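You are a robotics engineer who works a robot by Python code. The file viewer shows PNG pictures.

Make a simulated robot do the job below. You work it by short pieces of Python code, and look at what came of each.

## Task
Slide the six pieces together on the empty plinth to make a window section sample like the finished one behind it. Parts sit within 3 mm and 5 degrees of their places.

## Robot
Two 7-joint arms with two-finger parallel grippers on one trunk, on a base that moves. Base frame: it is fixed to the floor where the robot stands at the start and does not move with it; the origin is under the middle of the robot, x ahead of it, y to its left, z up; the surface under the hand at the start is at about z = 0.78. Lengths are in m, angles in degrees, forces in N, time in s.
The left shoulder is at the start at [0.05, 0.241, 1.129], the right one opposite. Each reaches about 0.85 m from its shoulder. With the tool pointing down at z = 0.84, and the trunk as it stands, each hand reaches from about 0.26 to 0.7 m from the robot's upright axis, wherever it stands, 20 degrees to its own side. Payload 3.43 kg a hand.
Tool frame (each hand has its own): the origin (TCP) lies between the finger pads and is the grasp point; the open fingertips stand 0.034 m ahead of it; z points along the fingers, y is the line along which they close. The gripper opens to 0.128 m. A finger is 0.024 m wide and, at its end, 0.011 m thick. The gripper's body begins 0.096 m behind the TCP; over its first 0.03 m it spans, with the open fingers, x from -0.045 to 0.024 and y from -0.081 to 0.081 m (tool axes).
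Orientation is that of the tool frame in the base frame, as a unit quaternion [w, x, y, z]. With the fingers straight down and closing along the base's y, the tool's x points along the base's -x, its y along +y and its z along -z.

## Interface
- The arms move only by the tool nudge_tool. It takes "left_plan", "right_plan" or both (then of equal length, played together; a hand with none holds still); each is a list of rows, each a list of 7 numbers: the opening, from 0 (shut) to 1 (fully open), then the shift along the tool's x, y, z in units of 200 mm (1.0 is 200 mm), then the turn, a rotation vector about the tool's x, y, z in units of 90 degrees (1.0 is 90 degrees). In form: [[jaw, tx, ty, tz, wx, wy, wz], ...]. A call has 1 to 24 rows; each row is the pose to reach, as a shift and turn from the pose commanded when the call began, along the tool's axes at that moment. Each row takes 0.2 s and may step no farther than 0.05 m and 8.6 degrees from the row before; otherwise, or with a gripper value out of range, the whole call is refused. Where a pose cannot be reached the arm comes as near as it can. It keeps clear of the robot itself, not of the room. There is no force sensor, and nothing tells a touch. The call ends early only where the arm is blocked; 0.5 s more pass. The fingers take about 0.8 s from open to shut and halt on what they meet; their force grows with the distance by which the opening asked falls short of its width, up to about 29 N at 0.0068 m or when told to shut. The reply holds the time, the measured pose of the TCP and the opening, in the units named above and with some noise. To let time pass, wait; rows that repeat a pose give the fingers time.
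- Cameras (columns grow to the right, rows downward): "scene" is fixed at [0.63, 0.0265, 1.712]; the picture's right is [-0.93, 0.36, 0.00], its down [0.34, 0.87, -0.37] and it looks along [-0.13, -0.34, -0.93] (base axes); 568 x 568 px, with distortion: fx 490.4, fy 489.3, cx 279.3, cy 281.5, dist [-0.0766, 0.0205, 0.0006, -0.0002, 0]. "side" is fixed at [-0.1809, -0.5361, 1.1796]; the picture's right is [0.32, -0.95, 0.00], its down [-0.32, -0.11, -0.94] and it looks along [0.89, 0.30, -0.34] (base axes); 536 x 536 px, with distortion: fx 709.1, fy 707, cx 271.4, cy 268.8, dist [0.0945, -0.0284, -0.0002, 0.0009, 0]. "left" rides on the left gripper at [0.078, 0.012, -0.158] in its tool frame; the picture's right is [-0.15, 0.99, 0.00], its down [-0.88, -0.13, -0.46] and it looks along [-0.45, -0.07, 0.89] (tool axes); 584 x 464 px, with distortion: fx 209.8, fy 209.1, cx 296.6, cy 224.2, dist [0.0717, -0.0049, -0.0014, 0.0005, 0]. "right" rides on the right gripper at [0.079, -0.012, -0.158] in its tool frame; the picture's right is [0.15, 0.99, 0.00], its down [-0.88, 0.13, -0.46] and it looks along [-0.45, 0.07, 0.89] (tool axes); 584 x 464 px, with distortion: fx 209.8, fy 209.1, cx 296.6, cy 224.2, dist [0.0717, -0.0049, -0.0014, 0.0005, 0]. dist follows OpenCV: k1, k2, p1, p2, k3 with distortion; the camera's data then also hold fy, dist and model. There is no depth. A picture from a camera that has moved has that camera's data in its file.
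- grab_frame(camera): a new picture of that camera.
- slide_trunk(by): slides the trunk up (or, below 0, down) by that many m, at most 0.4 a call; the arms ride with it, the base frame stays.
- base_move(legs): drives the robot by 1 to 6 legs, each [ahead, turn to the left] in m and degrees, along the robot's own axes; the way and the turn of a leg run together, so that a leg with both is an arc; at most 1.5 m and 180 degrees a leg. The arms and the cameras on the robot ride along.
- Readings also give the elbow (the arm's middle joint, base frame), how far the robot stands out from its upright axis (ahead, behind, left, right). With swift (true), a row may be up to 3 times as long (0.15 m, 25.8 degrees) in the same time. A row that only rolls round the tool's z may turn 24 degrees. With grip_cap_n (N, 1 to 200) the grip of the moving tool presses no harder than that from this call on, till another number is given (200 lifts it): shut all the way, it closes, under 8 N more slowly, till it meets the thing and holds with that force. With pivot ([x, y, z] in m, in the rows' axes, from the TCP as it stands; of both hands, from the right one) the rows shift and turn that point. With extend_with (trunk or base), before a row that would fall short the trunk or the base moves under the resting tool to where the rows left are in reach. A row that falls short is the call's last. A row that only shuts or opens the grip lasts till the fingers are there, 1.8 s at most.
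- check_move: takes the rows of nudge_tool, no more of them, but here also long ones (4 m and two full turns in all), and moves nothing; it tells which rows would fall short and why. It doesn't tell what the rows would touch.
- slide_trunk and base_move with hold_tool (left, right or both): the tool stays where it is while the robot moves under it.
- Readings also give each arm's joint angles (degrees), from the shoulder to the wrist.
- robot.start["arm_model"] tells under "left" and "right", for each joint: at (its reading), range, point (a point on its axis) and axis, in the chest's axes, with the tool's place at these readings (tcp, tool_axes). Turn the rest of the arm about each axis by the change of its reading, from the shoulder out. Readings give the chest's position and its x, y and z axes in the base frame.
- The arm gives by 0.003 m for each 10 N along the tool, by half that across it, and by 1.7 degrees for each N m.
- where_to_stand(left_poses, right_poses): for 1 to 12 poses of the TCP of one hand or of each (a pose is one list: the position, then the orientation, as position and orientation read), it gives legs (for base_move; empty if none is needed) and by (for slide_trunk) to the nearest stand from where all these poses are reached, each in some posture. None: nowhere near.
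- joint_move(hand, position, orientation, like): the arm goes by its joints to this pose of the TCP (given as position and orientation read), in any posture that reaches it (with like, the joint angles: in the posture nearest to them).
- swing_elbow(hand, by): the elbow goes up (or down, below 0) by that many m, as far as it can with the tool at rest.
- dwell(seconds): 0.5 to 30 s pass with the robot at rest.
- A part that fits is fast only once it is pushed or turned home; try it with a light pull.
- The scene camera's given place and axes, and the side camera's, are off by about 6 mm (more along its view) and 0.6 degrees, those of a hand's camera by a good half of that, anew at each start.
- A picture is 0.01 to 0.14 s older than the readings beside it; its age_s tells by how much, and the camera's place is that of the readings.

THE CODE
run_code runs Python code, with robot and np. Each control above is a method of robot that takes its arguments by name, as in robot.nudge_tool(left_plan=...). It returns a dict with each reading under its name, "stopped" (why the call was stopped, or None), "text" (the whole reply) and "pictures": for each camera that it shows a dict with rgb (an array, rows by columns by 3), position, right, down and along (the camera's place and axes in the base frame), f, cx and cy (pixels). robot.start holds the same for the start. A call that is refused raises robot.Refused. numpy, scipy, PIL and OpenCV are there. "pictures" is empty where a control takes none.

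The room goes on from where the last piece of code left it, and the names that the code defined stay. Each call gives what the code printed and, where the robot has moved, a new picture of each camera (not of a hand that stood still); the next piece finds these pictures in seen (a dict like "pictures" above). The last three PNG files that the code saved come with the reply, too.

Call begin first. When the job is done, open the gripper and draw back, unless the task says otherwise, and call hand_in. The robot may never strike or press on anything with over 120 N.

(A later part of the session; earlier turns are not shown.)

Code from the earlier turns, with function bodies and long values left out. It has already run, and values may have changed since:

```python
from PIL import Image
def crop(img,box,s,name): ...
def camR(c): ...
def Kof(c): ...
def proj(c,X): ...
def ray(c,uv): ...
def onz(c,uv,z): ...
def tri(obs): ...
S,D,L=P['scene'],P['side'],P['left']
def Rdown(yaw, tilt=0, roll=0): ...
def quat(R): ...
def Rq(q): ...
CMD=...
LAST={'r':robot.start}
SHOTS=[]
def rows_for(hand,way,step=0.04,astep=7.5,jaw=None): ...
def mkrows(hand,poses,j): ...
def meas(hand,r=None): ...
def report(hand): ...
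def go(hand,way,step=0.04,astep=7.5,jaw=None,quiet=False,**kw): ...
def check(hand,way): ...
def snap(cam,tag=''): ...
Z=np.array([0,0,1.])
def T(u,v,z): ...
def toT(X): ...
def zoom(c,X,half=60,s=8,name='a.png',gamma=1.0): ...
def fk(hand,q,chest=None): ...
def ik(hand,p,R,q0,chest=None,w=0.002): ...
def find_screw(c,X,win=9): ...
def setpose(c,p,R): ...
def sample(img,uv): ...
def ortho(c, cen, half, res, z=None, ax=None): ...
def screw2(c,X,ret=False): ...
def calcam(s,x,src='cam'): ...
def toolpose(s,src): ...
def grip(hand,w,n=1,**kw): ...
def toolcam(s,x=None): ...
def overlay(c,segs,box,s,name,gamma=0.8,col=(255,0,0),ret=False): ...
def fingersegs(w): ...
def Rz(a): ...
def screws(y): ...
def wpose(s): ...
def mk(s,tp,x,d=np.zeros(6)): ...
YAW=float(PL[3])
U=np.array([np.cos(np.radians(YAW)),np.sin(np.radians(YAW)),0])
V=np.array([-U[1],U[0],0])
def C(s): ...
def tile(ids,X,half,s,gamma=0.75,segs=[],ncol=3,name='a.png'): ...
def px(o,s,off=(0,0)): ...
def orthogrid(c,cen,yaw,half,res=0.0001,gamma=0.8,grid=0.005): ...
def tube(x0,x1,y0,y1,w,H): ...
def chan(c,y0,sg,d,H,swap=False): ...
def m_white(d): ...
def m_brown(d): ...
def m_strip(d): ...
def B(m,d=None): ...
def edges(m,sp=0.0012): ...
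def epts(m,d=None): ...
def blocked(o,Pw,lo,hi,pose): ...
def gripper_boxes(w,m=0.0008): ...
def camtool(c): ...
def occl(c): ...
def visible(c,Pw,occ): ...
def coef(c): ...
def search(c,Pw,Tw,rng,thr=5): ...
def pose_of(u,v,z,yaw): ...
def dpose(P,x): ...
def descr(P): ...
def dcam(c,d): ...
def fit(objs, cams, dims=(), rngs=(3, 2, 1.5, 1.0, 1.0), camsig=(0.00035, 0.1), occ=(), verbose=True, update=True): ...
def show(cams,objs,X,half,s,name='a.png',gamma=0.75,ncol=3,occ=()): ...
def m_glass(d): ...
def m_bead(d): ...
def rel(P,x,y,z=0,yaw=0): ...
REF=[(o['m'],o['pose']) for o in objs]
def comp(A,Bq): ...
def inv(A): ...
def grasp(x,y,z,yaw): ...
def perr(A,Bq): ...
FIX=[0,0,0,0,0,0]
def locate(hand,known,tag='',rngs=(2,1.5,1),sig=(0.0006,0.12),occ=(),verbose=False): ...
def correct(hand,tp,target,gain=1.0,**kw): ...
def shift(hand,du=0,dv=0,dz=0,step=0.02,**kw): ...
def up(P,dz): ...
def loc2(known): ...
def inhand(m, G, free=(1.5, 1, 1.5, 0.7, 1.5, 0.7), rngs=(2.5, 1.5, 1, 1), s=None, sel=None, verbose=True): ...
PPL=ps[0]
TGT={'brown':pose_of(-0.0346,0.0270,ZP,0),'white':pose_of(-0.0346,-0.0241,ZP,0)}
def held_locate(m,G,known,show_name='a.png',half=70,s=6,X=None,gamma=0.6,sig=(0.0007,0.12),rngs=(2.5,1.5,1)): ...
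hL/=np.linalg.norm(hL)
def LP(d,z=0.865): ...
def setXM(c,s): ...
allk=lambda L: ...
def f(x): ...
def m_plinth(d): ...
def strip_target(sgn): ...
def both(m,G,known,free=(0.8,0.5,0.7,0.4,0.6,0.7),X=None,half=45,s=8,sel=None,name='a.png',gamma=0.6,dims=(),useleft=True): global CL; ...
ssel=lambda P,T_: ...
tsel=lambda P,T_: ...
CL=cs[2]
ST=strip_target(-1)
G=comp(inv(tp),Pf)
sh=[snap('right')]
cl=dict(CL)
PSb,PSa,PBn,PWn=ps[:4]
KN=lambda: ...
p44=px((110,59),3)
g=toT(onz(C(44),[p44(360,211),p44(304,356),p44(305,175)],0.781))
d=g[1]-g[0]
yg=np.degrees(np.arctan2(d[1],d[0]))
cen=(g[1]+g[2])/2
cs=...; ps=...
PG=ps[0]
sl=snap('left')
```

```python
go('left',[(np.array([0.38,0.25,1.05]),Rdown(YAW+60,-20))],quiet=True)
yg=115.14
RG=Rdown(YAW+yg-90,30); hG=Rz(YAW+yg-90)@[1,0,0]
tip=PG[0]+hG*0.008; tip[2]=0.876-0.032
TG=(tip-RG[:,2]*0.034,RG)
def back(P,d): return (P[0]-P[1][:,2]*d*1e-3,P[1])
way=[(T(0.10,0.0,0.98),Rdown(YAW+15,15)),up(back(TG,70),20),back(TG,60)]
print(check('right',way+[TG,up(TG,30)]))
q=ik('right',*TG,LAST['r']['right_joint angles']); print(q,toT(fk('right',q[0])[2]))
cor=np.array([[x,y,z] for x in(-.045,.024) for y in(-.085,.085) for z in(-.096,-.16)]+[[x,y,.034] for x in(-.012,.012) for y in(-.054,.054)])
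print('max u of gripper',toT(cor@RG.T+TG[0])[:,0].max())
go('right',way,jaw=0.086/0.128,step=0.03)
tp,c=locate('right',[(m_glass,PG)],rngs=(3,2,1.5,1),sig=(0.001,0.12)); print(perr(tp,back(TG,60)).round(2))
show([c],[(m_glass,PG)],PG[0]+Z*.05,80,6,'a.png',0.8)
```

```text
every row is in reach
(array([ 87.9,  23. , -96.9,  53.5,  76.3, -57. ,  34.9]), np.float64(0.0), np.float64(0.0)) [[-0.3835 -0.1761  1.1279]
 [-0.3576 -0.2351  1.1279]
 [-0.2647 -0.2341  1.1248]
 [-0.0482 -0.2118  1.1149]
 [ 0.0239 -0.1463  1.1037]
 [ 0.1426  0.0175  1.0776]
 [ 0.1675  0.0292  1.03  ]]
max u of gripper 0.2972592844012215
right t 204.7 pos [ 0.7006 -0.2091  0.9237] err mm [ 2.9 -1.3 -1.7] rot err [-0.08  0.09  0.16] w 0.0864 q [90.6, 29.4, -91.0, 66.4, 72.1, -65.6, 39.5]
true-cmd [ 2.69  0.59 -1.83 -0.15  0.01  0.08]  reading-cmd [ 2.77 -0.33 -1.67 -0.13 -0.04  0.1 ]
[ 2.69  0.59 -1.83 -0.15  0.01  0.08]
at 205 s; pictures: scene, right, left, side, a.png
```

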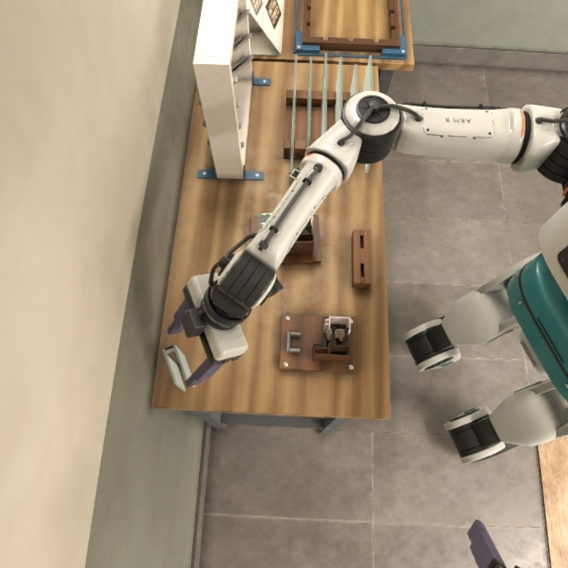

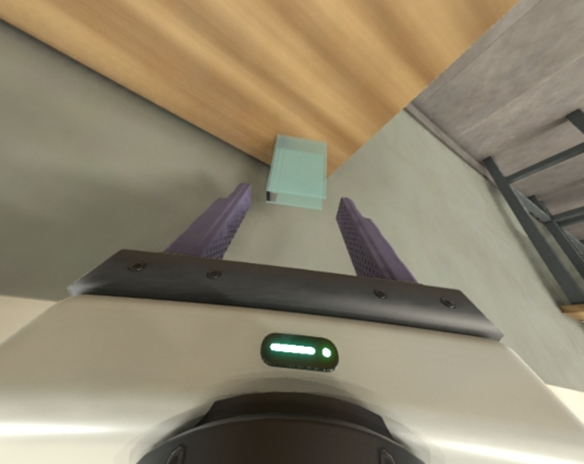

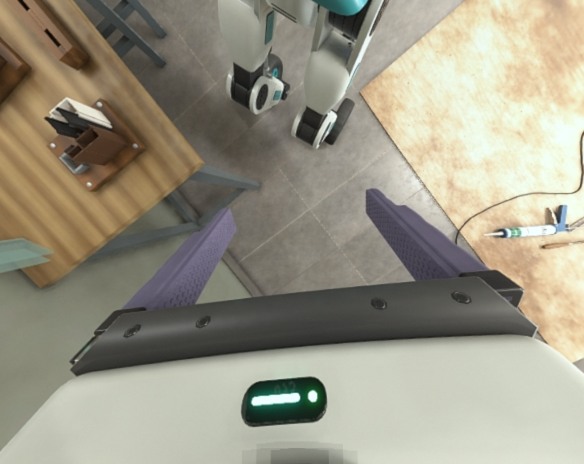

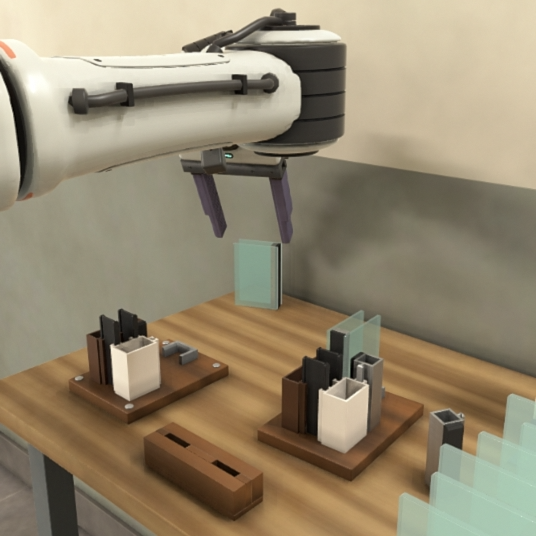

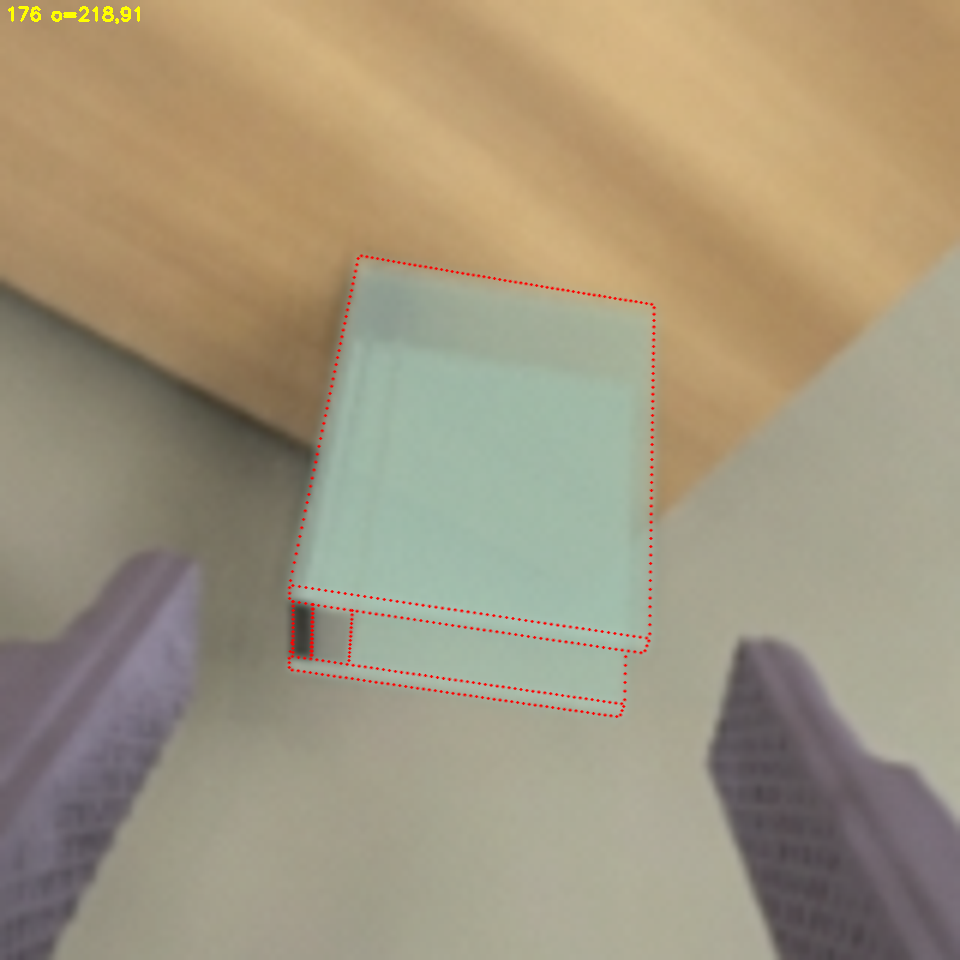

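```python
off=-(U*1.8e-3+V*0.4e-3-Z*1.2e-3)
go('right',[(back(TG,25)[0]+off,RG)],step=0.012)
tp,c=locate('right',[(m_glass,PG)],rngs=(3,2,1.5,1),sig=(0.001,0.12)); e=perr(tp,back(TG,25)); print(e.round(2))
off=off-0.5*(U*e[0]+V*e[1]+Z*e[2])*1e-3
go('right',[(TG[0]+off,RG)],step=0.01)
tp,c=locate('right',[(m_glass,PG)],rngs=(3,2,1.5,1),sig=(0.001,0.12)); print(perr(tp,TG).round(2), 'along closing',(tp[0]-TG[0])@RG[:,1]*1e3)
show([c],[(m_glass,PG)],PG[0]+Z*.06,80,6,'a.png',0.8)
```

```text
right t 205.7 pos [ 0.7132 -0.2061  0.8935] err mm [-0.1  0.9 -2.8] rot err [-0.05  0.09  0.05] w 0.0864 q [88.5, 26.3, -92.8, 60.3, 72.7, -61.5, 37.5]
true-cmd [ 1.2   0.95 -1.47 -0.13 -0.    0.02]  reading-cmd [ 0.53  0.51 -1.96 -0.07  0.01  0.02]
[-0.6   0.55 -0.27 -0.13 -0.    0.02]
right t 206.5 pos [ 0.7254 -0.2084  0.8736] err mm [-0.6 -1.4 -1.2] rot err [-0.03  0.09 -0.06] w 0.0864 q [86.1, 23.5, -92.4, 54.3, 72.7, -59.2, 34.8]
true-cmd [ 0.29  0.87 -1.42 -0.11  0.01 -0.  ]  reading-cmd [ 0.08 -0.98 -1.56 -0.07  0.01 -0.01]
[-1.21  0.2  -0.09 -0.11  0.01 -0.  ] along closing 0.6929989665932682
at 207 s; pictures: scene, right, side, a.png
```

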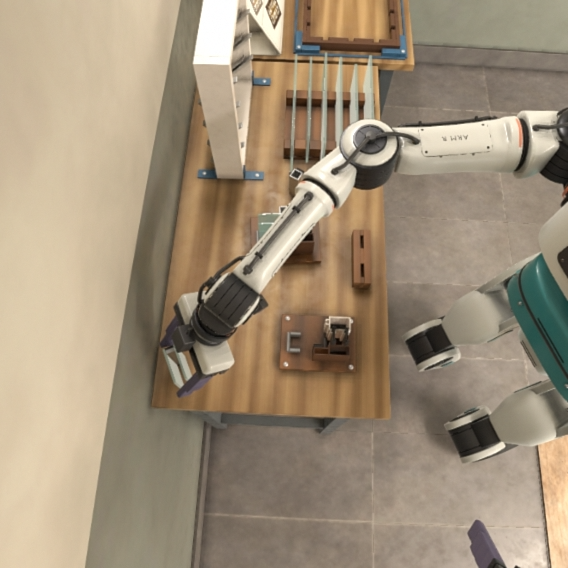

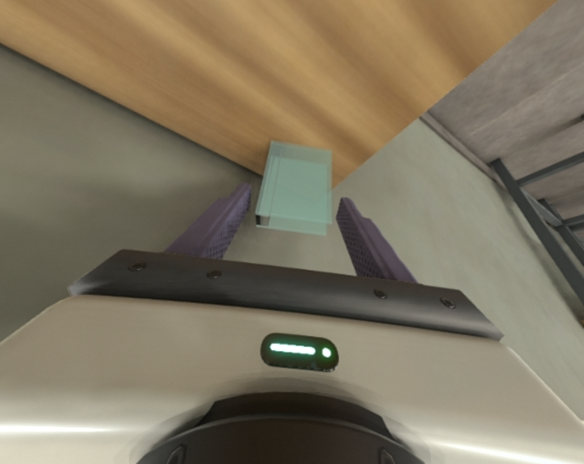

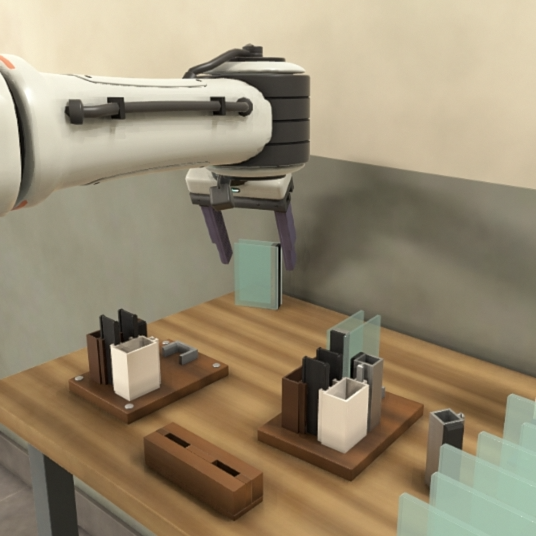

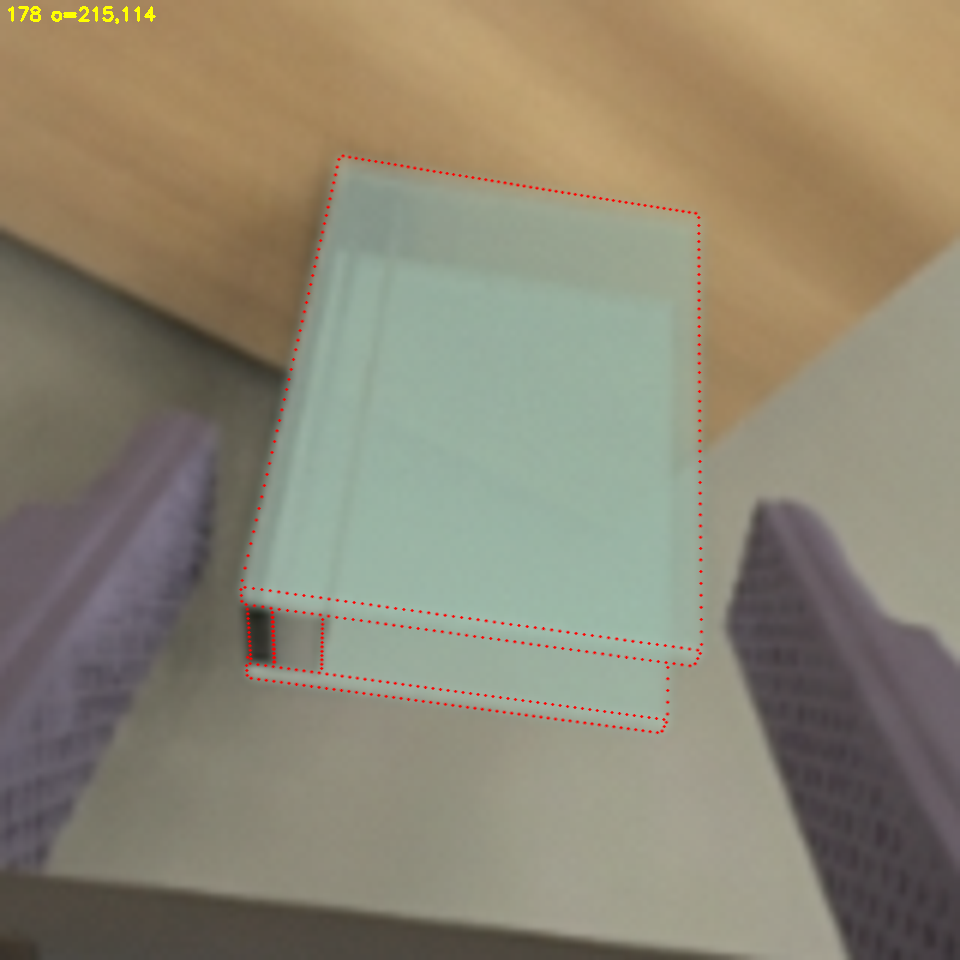

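```python
grip('right',0.073); grip('right',0.0,grip_cap_n=18)
G=comp(inv(tp),PG)
shift('right',-1,0,6,step=0.003); shift('right',-2,0,12,step=0.006)
G,c2,P2=inhand(m_glass,G,free=(1,1,1,0.7,1.5,0.7))
show([c2],[(m_glass,P2)],P2[0]+P2[1][:,2]*.06,70,7,'a.png',0.8)
print(descr(comp(wpose(SHOTS[-1]),G)))
```

```text
grip right asked 0.073 width 0.073 None
grip right asked 0.0 width 0.0649 None
n 289 median |r| px 0.18
  m_glass uvz mm [-37.55  -0.19 814.84] yaw 90.14 lean(u,v) [28.16 -0.21] sd [0.14 0.19 0.32] [0.26 0.22 0.28]
  cam shifts mm [0.0]
change in hand [ 0.02  0.35  0.13  0.24 -0.5   0.18]
uvz mm [254.5   70.57 799.29] yaw 115.35 lean(u,v) [-0.37 -0.3 ]
at 211 s; pictures: scene, right, side, a.png
```

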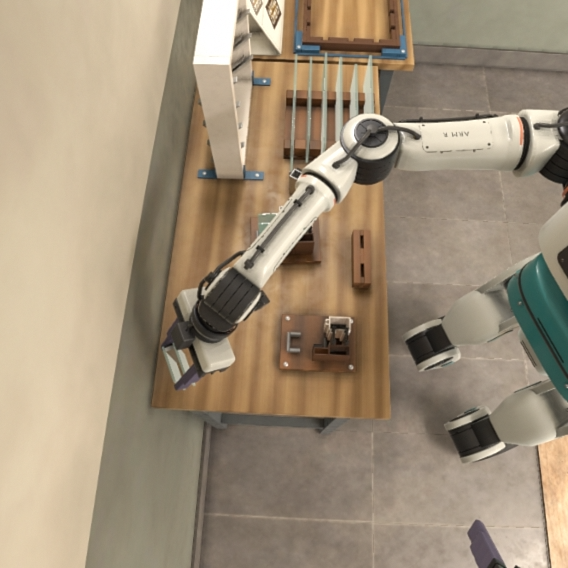

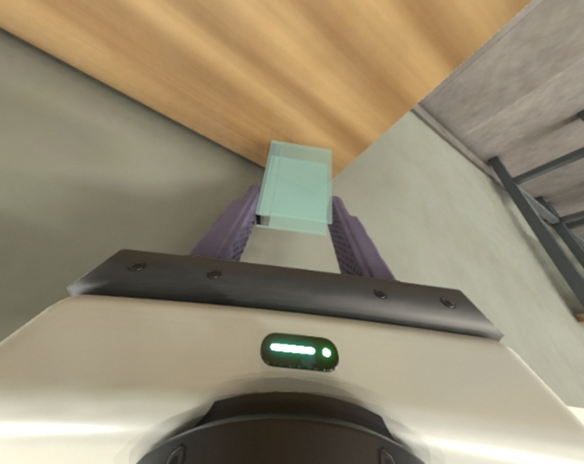

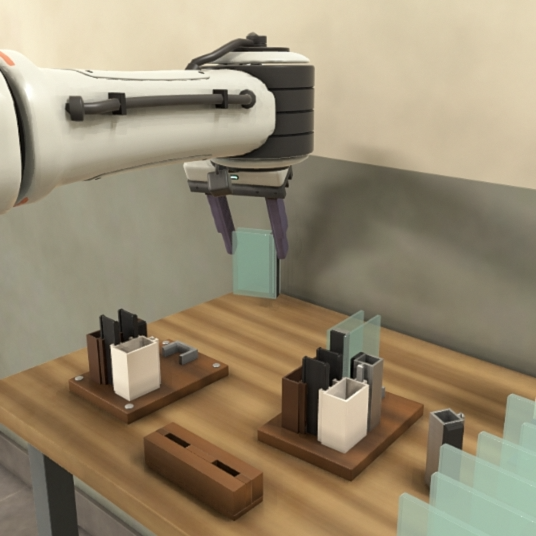

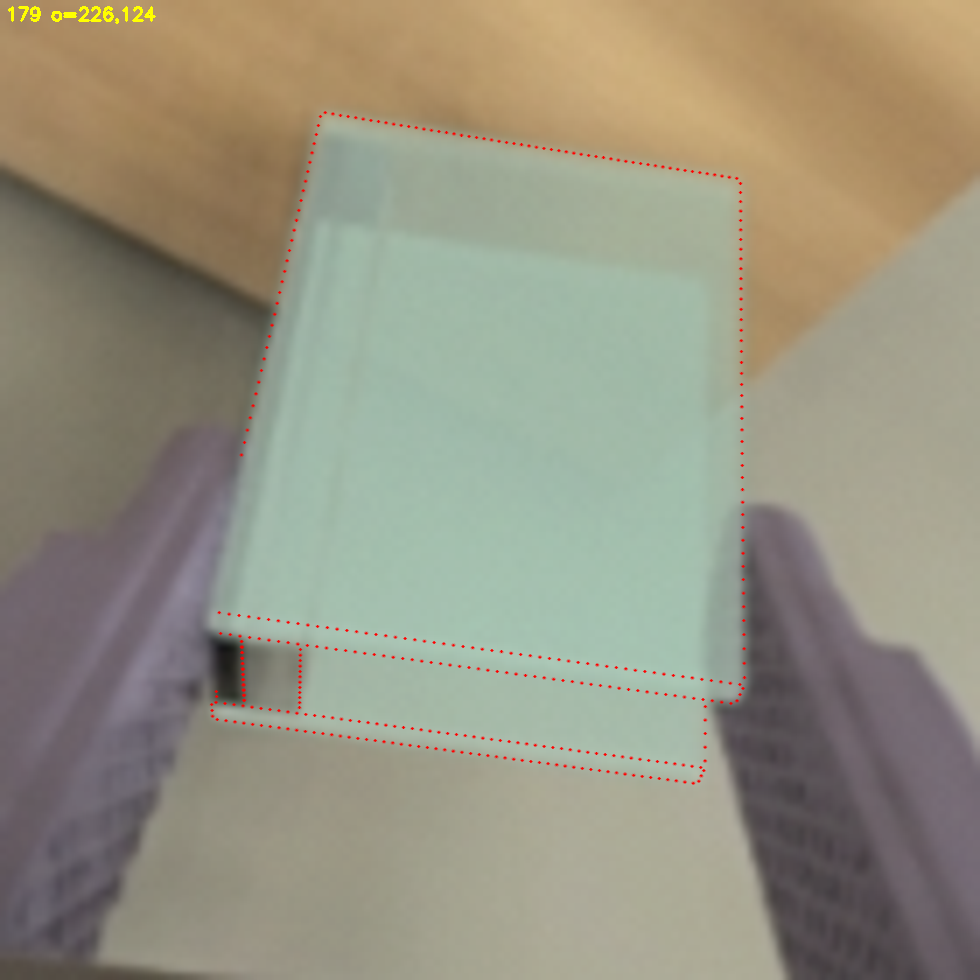

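```python
PGs=pose_of(0.150,-0.015,0.781,100)
TT=comp(PGs,inv(G))
go('right',[up(TT,22)],step=0.015,astep=3)
go('right',[up(TT,6)],step=0.004)
tp,Po,c=held_locate(m_glass,G,KN()+REF,X=PGs[0]+Z*0.04,half=110,s=4,gamma=0.8)
G2,_,_=inhand(m_glass,G,s=SHOTS[-1],verbose=False)
```

```text
right t 213.1 pos [ 0.5936 -0.2409  0.8949] err mm [-1.  -1.  -0.7] rot err [ 0.14 -0.13  0.16] w 0.0649 q [89.9, 43.9, -95.4, 97.4, 61.0, -74.4, 72.7]
right t 214.4 pos [ 0.5941 -0.2402  0.8788] err mm [-0.5 -0.3 -0.8] rot err [ 0.12 -0.01  0.27] w 0.0649 q [88.1, 43.4, -95.9, 96.8, 59.4, -73.0, 73.3]
true-cmd [ 0.91 -0.38 -0.11  0.07 -0.01  0.04] | held: uvz mm [150.93 -15.26 786.89] yaw 100.04 lean(u,v) [-0.01 -0.07]
change in hand [ 0.06  0.03  0.13  0.16 -0.33  0.09]
at 214 s; pictures: scene, right, side, a.png
```

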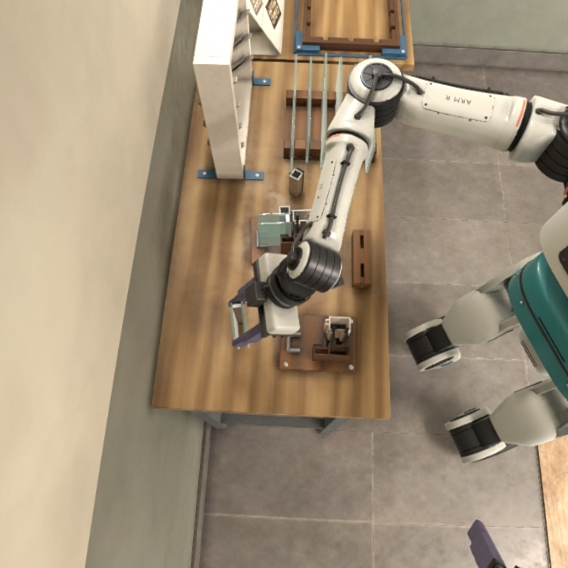

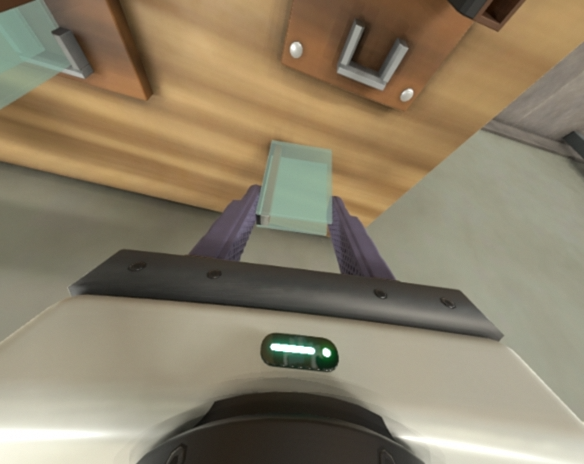

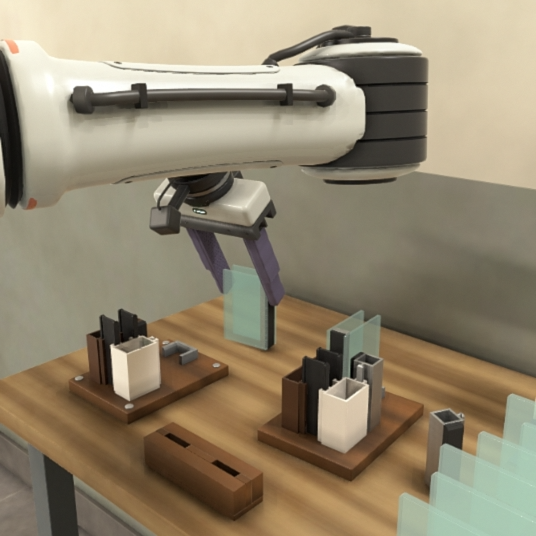

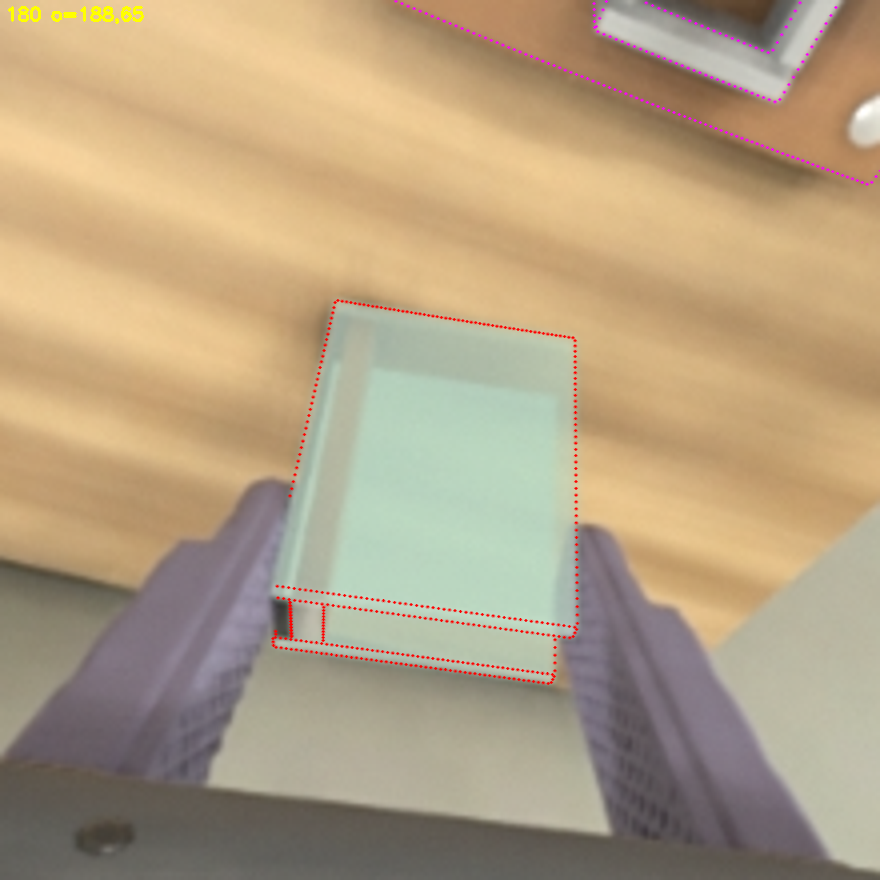

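```python
shift('right',dz=-4,step=0.002)
tp,Po,c=held_locate(m_glass,G,KN()+REF,None)
shift('right',dz=-(Po[0][2]-0.7804)*1e3,step=0.001)
tp,Po,c=held_locate(m_glass,G,KN()+REF,None)
grip('right',0.070); grip('right',0.088)
a=snap('right')
go('right',[back(tuple(CMD['right']),60)],step=0.012); b=snap('right')
ps,cs=fit([dict(m=m_glass,pose=(Po[0]*[1,1,0]+Z*0.7808,Rz(YAW+100)),free=[2,2,0.3,0,0,2])]+allk(KN()),[C(a),C(b)],rngs=(3,2,1.5,1),verbose=False); PG2=ps[0]; print(descr(PG2))
GG=grasp(-6,0,95-28+34,0); TG2=comp(PG2,GG)
way=[up(tuple(CMD['right']),45),up(TG2,70)]
print(check('right',way+[TG2]))
go('right',way); grip('right',0.046)
go('right',[up(TG2,42)],step=0.015); c=snap('right')
ps,cs=fit([dict(m=m_glass,pose=PG2,free=[2,2,0.3,0,0,2])]+allk(KN()),[C(a),C(b),C(c)],rngs=(3,2,1.5,1),verbose=False); PG2=ps[0]; print(descr(PG2))
show(cs,[(m_glass,PG2)],PG2[0]+Z*.06,65,4,'a.png',0.8)
```

```text
true-cmd [ 0.81 -0.94 -0.23 -0.05  0.06  0.01] | held: uvz mm [150.71 -16.02 782.76] yaw 100.01 lean(u,v) [0.06 0.05]
true-cmd [ 0.87 -0.17  1.13  0.18 -0.09 -0.07] | held: uvz mm [151.02 -14.88 781.79] yaw 99.93 lean(u,v) [-0.09 -0.18]
grip right asked 0.07 width 0.0696 None
grip right asked 0.088 width 0.0875 None
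right t 218.9 pos [ 0.5664 -0.2327  0.9245] err mm [ 0.4 -0.1 -1. ] rot err [ 0.13 -0.24  0.16] w 0.0875 q [92.8, 45.8, -94.2, 104.6, 62.6, -79.3, 75.9]
uvz mm [150.98 -14.99 781.1 ] yaw 99.57 lean(u,v) [0. 0.]
every row is in reach
right t 222.3 pos [ 0.6022 -0.2477  0.9513] err mm [-0.6  1.2 -0.8] rot err [0.09 0.07 0.29] w 0.0875 q [95.2, 28.8, -90.1, 57.2, 92.6, -94.5, -47.8]
grip right asked 0.046 width 0.0457 None
right t 225.1 pos [ 0.6041 -0.2495  0.9236] err mm [ 1.3 -0.6 -0.5] rot err [ 0.    0.   -0.19] w 0.0457 q [92.3, 29.0, -90.2, 57.4, 91.3, -91.8, -47.3]
uvz mm [151.05 -14.89 781.12] yaw 99.69 lean(u,v) [0. 0.]
at 225 s; pictures: scene, right, side, a.png
```

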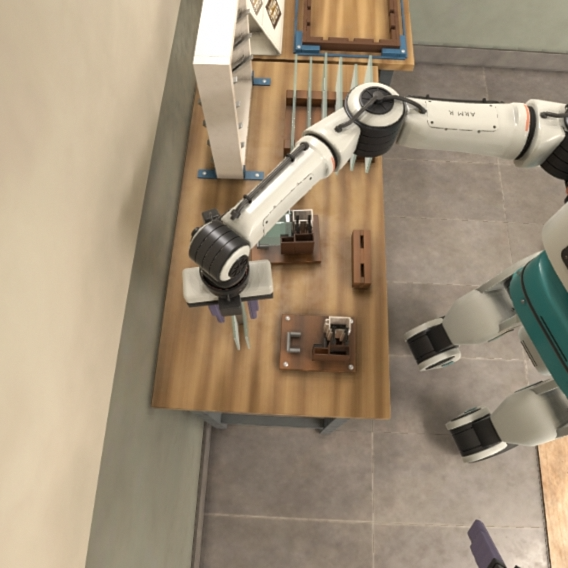

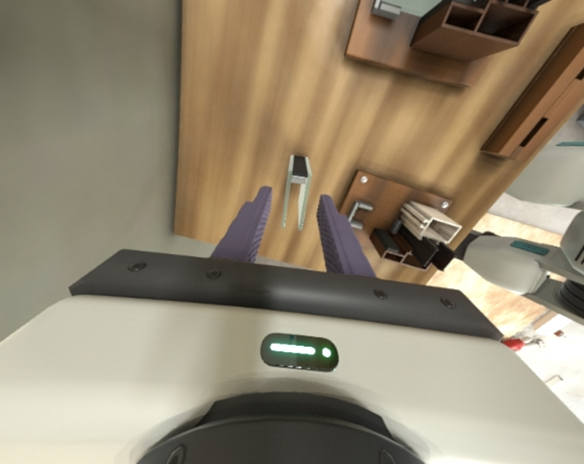

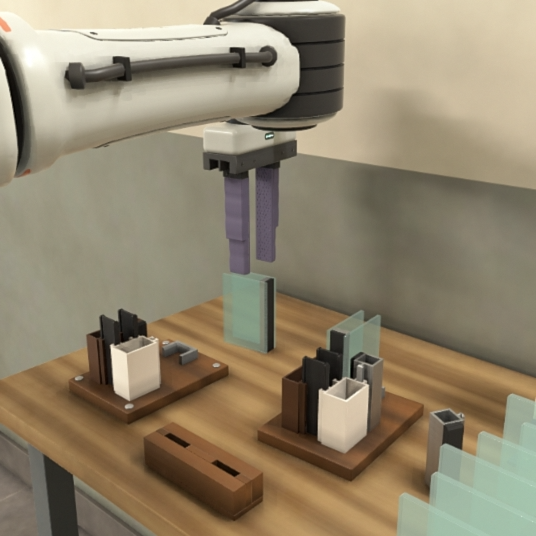

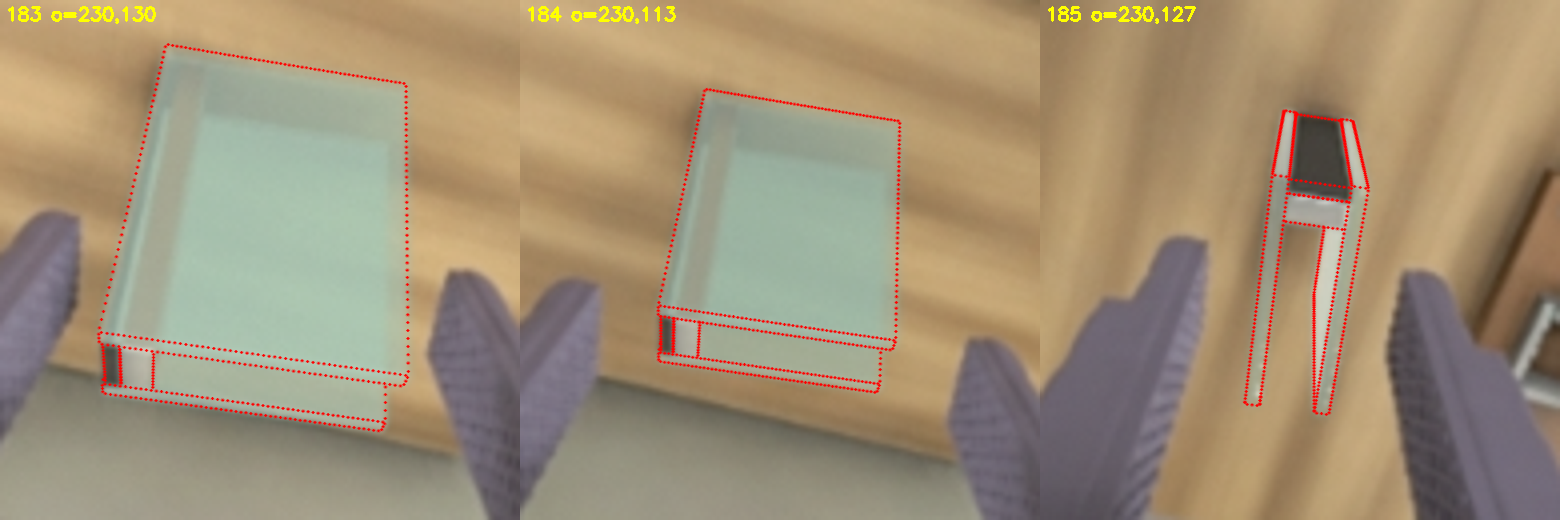

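```python
TG2=comp(PG2,GG)
go('right',[up(TG2,15)],step=0.012)
tp,c=locate('right',[(m_glass,PG2)]+KN()); e=perr(tp,up(TG2,15)); print(e.round(2))
shift('right',-e[0]*.5,-e[1]*.5,-15,step=0.008)
tp,c=locate('right',[(m_glass,PG2)]+KN()); e=perr(tp,TG2); print(e.round(2),(tp[0]-TG2[0])@TG2[1][:,1]*1e3)
if abs((tp[0]-TG2[0])@TG2[1][:,1])>0.0008:
    shift('right',-e[0]*.55,-e[1]*.55,-0.3); tp,c=locate('right',[(m_glass,PG2)]+KN()); e=perr(tp,TG2); print(e.round(2))
grip('right',0.032); grip('right',0.0,grip_cap_n=20)
G=comp(inv(tp),PG2)
shift('right',dz=8,step=0.004); shift('right',dz=30,step=0.012)
G,c2,P2=inhand(m_glass,G,free=(0.7,1,0.5,0.7,0.7,0.7))
show([c2],[(m_glass,P2)],P2[0]+Z*.07,60,7,'a.png',0.8)
```

```text
right t 226.1 pos [ 0.6034 -0.2491  0.8959] err mm [ 0.5 -0.3 -1.2] rot err [ 0.    0.   -0.31] w 0.0457 q [89.7, 29.3, -90.3, 57.8, 90.0, -89.4, -47.2]
true-cmd [ 1.05 -0.61 -0.71 -0.04  0.05 -0.43]  reading-cmd [ 0.53 -0.2  -0.59  0.01 -0.   -0.23]
[ 1.05 -0.61 -0.71 -0.04  0.05 -0.43]
true-cmd [ 0.41 -0.19 -1.38 -0.04  0.03 -0.46]  reading-cmd [ 0.32  0.66 -1.27  0.03  0.01 -0.26]
[-0.12  0.12 -1.38 -0.04  0.03 -0.46] 0.09719889598713581
grip right asked 0.032 width 0.0317 None
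grip right asked 0.0 width 0.0236 None
n 488 median |r| px 0.14
  m_glass uvz mm [  6.19  -0.35 800.15] yaw 0.00 lean(u,v) [-0.08  0.05] sd [0.22 0.1  0.42] [0.08 0.14 0.1 ]
  cam shifts mm [0.0]
change in hand [ 0.27 -0.24 -0.23 -0.01 -0.05 -0.46]
at 231 s; pictures: scene, right, side, a.png
```

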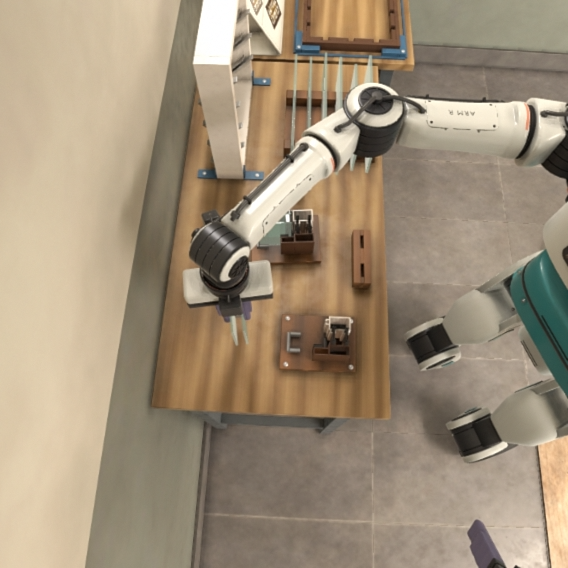

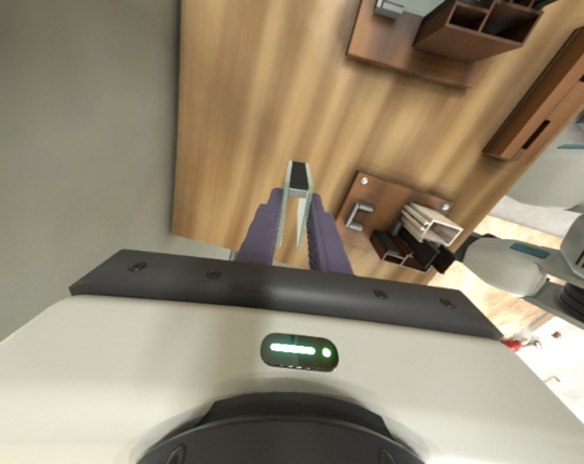

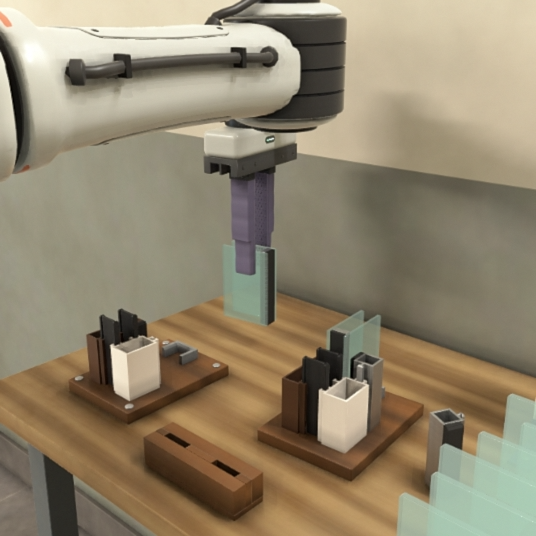

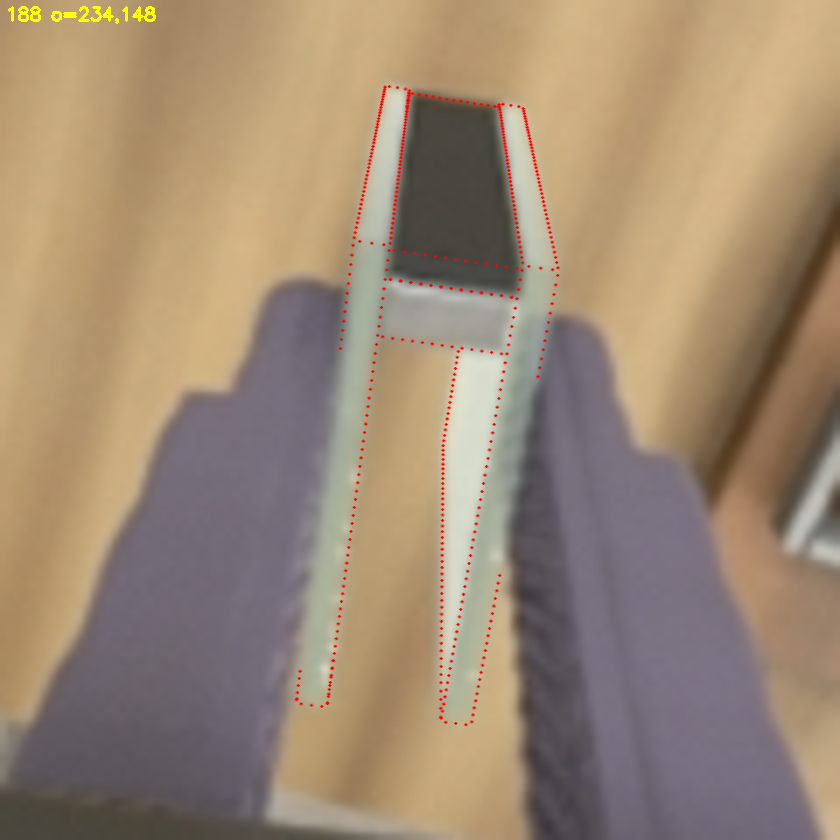

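```python
TGT['glass']=pose_of(0.0227,0.0034,0.795,0)
TT=comp(TGT['glass'],inv(G))
shift('right',dz=70,step=0.025)
go('right',[(TT[0]+U*0.08+Z*0.095,TT[1]),up(TT,95)],step=0.025,astep=6)
go('right',[up(TT,64)],step=0.01)
RL2=Rdown(YAW+96,-78)
def LP2(d,z=0.865,u=0.03): return (T(u,0.003,z)-hL*d,RL2)
way=[(np.array([0.43,0.15,1.0]),Rdown(YAW+96,-40)),LP2(0.16,0.92),LP2(0.10,0.87)]
print(check('left',way)); go('left',way,step=0.03)
sl=snap('left'); c=C(sl); c['occ']=[(*B(m_glass)[:2],comp(CMD['right'],G))]
ps,cs=fit(allk(KN()),[c],camsig=(0.002,0.3),rngs=(3,2,1.5,1,1),verbose=False); CL=cs[0]; print((CL['position']-c['position'])*1e3)
tp,Po,Pf,cs=both(m_glass,G,KN(),half=70,s=5,X=T(0.02,0.003,0.86),gamma=0.7); print(perr(Pf,TGT['glass']).round(2))
```

```text
right t 236.7 pos [ 0.4871 -0.1725  0.9898] err mm [-1.6 -0.5 -0.1] rot err [ 0.14 -0.1  -0.1 ] w 0.0236 q [99.9, 36.5, -88.2, 92.3, 98.4, -97.2, 80.2]
right t 237.9 pos [ 0.4877 -0.1731  0.9571] err mm [-1.  -1.1 -1.8] rot err [0.05 0.04 0.01] w 0.0236 q [96.5, 37.1, -89.3, 93.4, 95.7, -94.2, 80.2]
every row is in reach
left t 241.8 pos [ 0.5279 -0.0836  0.8702] err mm [-3.1 -0.9  0.2] rot err [-0.3   0.12 -0.09] w 0.1282 q [62.6, 3.0, -66.8, 29.0, 138.3, -81.0, 77.5]
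[-1.2988  1.0206 -0.5546]
true-cmd [ 0.73 -0.25 -1.08  0.2   0.07 -0.12] 
   by grip: uvz mm [ 23.3    3.49 857.91] yaw -0.12 lean(u,v) [ 0.07 -0.2 ] 
   refit  : uvz mm [ 23.34   3.56 858.68] yaw -0.23 lean(u,v) [ 0.05 -0.31]
[ 0.64  0.16 63.68  0.31  0.05 -0.23]
at 242 s; pictures: scene, right, left, side, a.png
```

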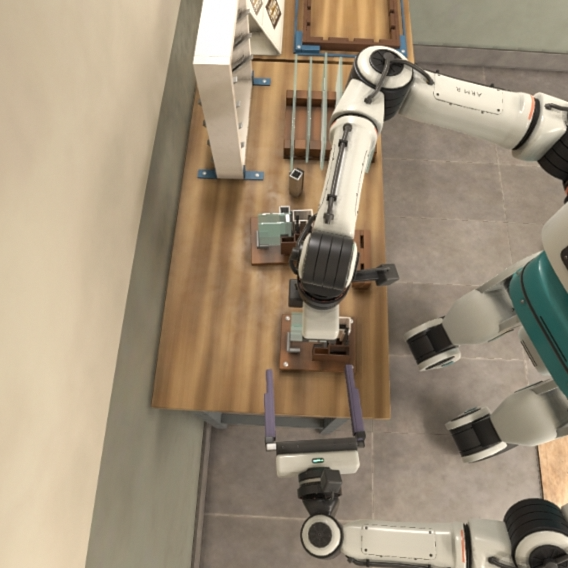

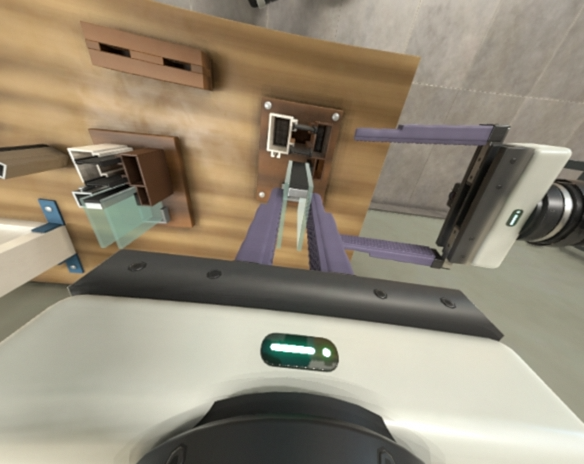

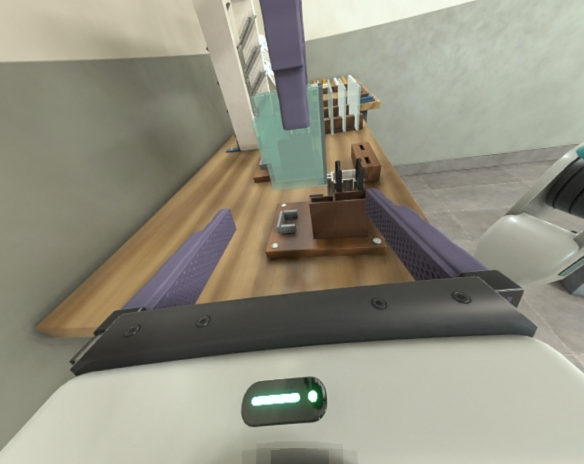

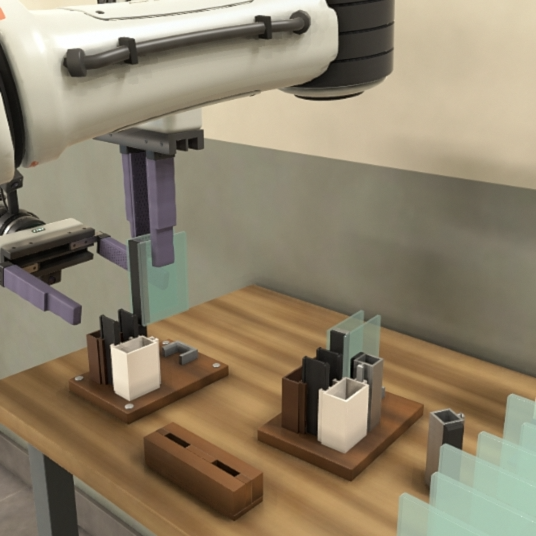

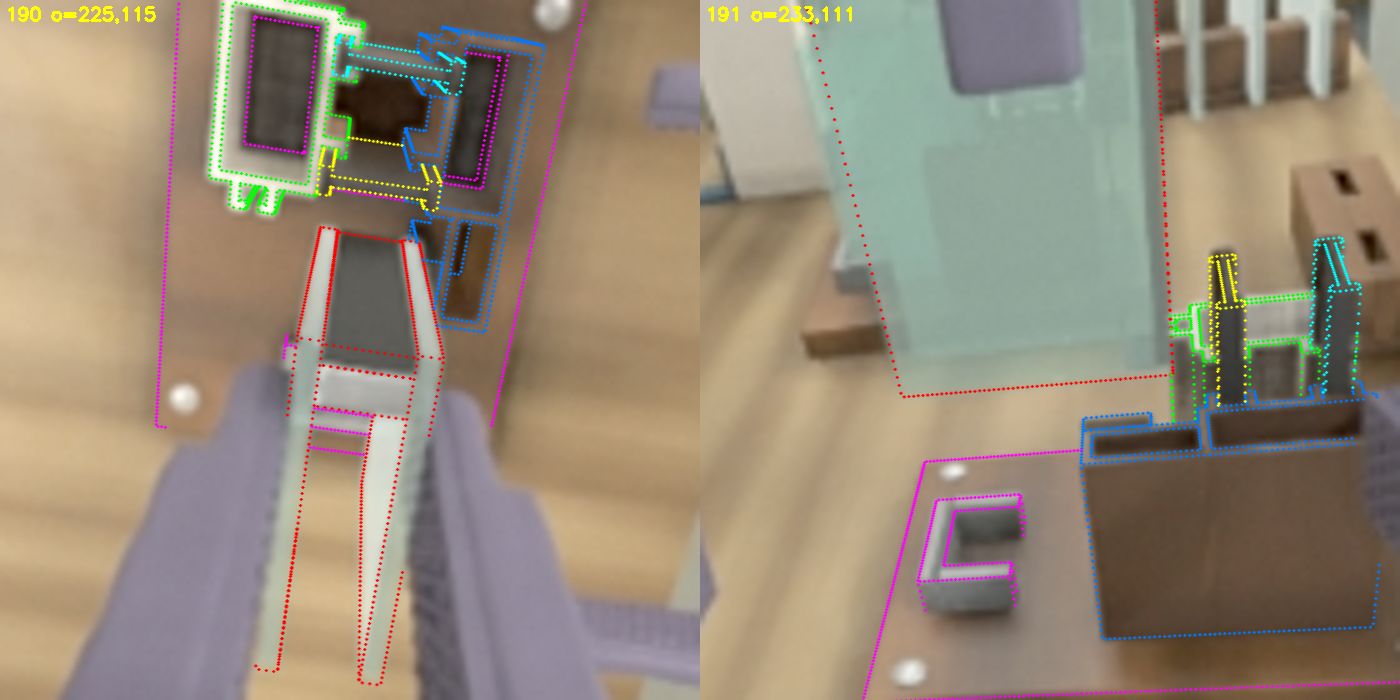

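```python
G=comp(inv(tp),Pf)
kw=dict(half=70,s=5,X=T(0.02,0.003,0.84),gamma=0.7)
e=perr(Pf,TGT['glass'])
for dz in(-7,-7,-12,-12,-7):
    shift('right',-np.clip(e[0]*.5,-.5,.5),-np.clip(e[1]*.5,-.5,.5),dz,step=0.004)
    tp,Po,Pf,cs=both(m_glass,G,KN(),**kw); e=(perr(Pf,TGT['glass'])+perr(Po,TGT['glass']))/2; print(e.round(2))
    if perr(tp,CMD['right'])[2]>1.0 or Pf[0][2]-Po[0][2]>0.0015: print('resistance'); break
```

```text
true-cmd [ 1.3  -0.24 -1.3   0.17  0.08 -0.16] 
   by grip: uvz mm [ 23.57   3.43 851.46] yaw -0.27 lean(u,v) [ 0.06 -0.28] 
   refit  : uvz mm [ 23.44   3.45 851.78] yaw -0.24 lean(u,v) [ 0.32 -0.3 ]
[ 0.81  0.04 56.62  0.29  0.19 -0.25]
true-cmd [ 1.39 -0.33 -1.6   0.2   0.06 -0.19] 
   by grip: uvz mm [ 23.29   3.36 844.16] yaw -0.30 lean(u,v) [ 0.04 -0.31] 
   refit  : uvz mm [ 23.15   3.39 844.44] yaw -0.30 lean(u,v) [ 0.2  -0.34]
[ 0.52 -0.03 49.3   0.32  0.12 -0.3 ]
true-cmd [ 1.2  -0.13 -1.32  0.05  0.08 -0.15] 
   by grip: uvz mm [ 22.81   3.32 832.44] yaw -0.26 lean(u,v) [ 0.06 -0.16] 
   refit  : uvz mm [ 22.61   3.35 832.57] yaw -0.28 lean(u,v) [ 0.2  -0.18]
[ 0.01 -0.07 37.5   0.17  0.13 -0.27]
true-cmd [ 0.22  0.76 -1.79  0.16  0.03 -0.09] 
   by grip: uvz mm [ 21.91   4.45 819.98] yaw -0.20 lean(u,v) [ 0.01 -0.27] 
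   refit  : uvz mm [ 21.97   4.49 819.92] yaw -0.22 lean(u,v) [-0.06 -0.29]
[-0.76  1.07 24.95  0.28 -0.03 -0.21]
true-cmd [ 0.17  0.15 -1.94  0.09  0.07 -0.15] 
   by grip: uvz mm [ 22.16   3.2  812.82] yaw -0.25 lean(u,v) [ 0.05 -0.2 ] 
   refit  : uvz mm [ 22.36   3.28 812.67] yaw -0.26 lean(u,v) [-0.13 -0.22]
[-0.44 -0.16 17.75  0.21 -0.04 -0.26]
at 246 s; pictures: scene, right, side, a.png
```

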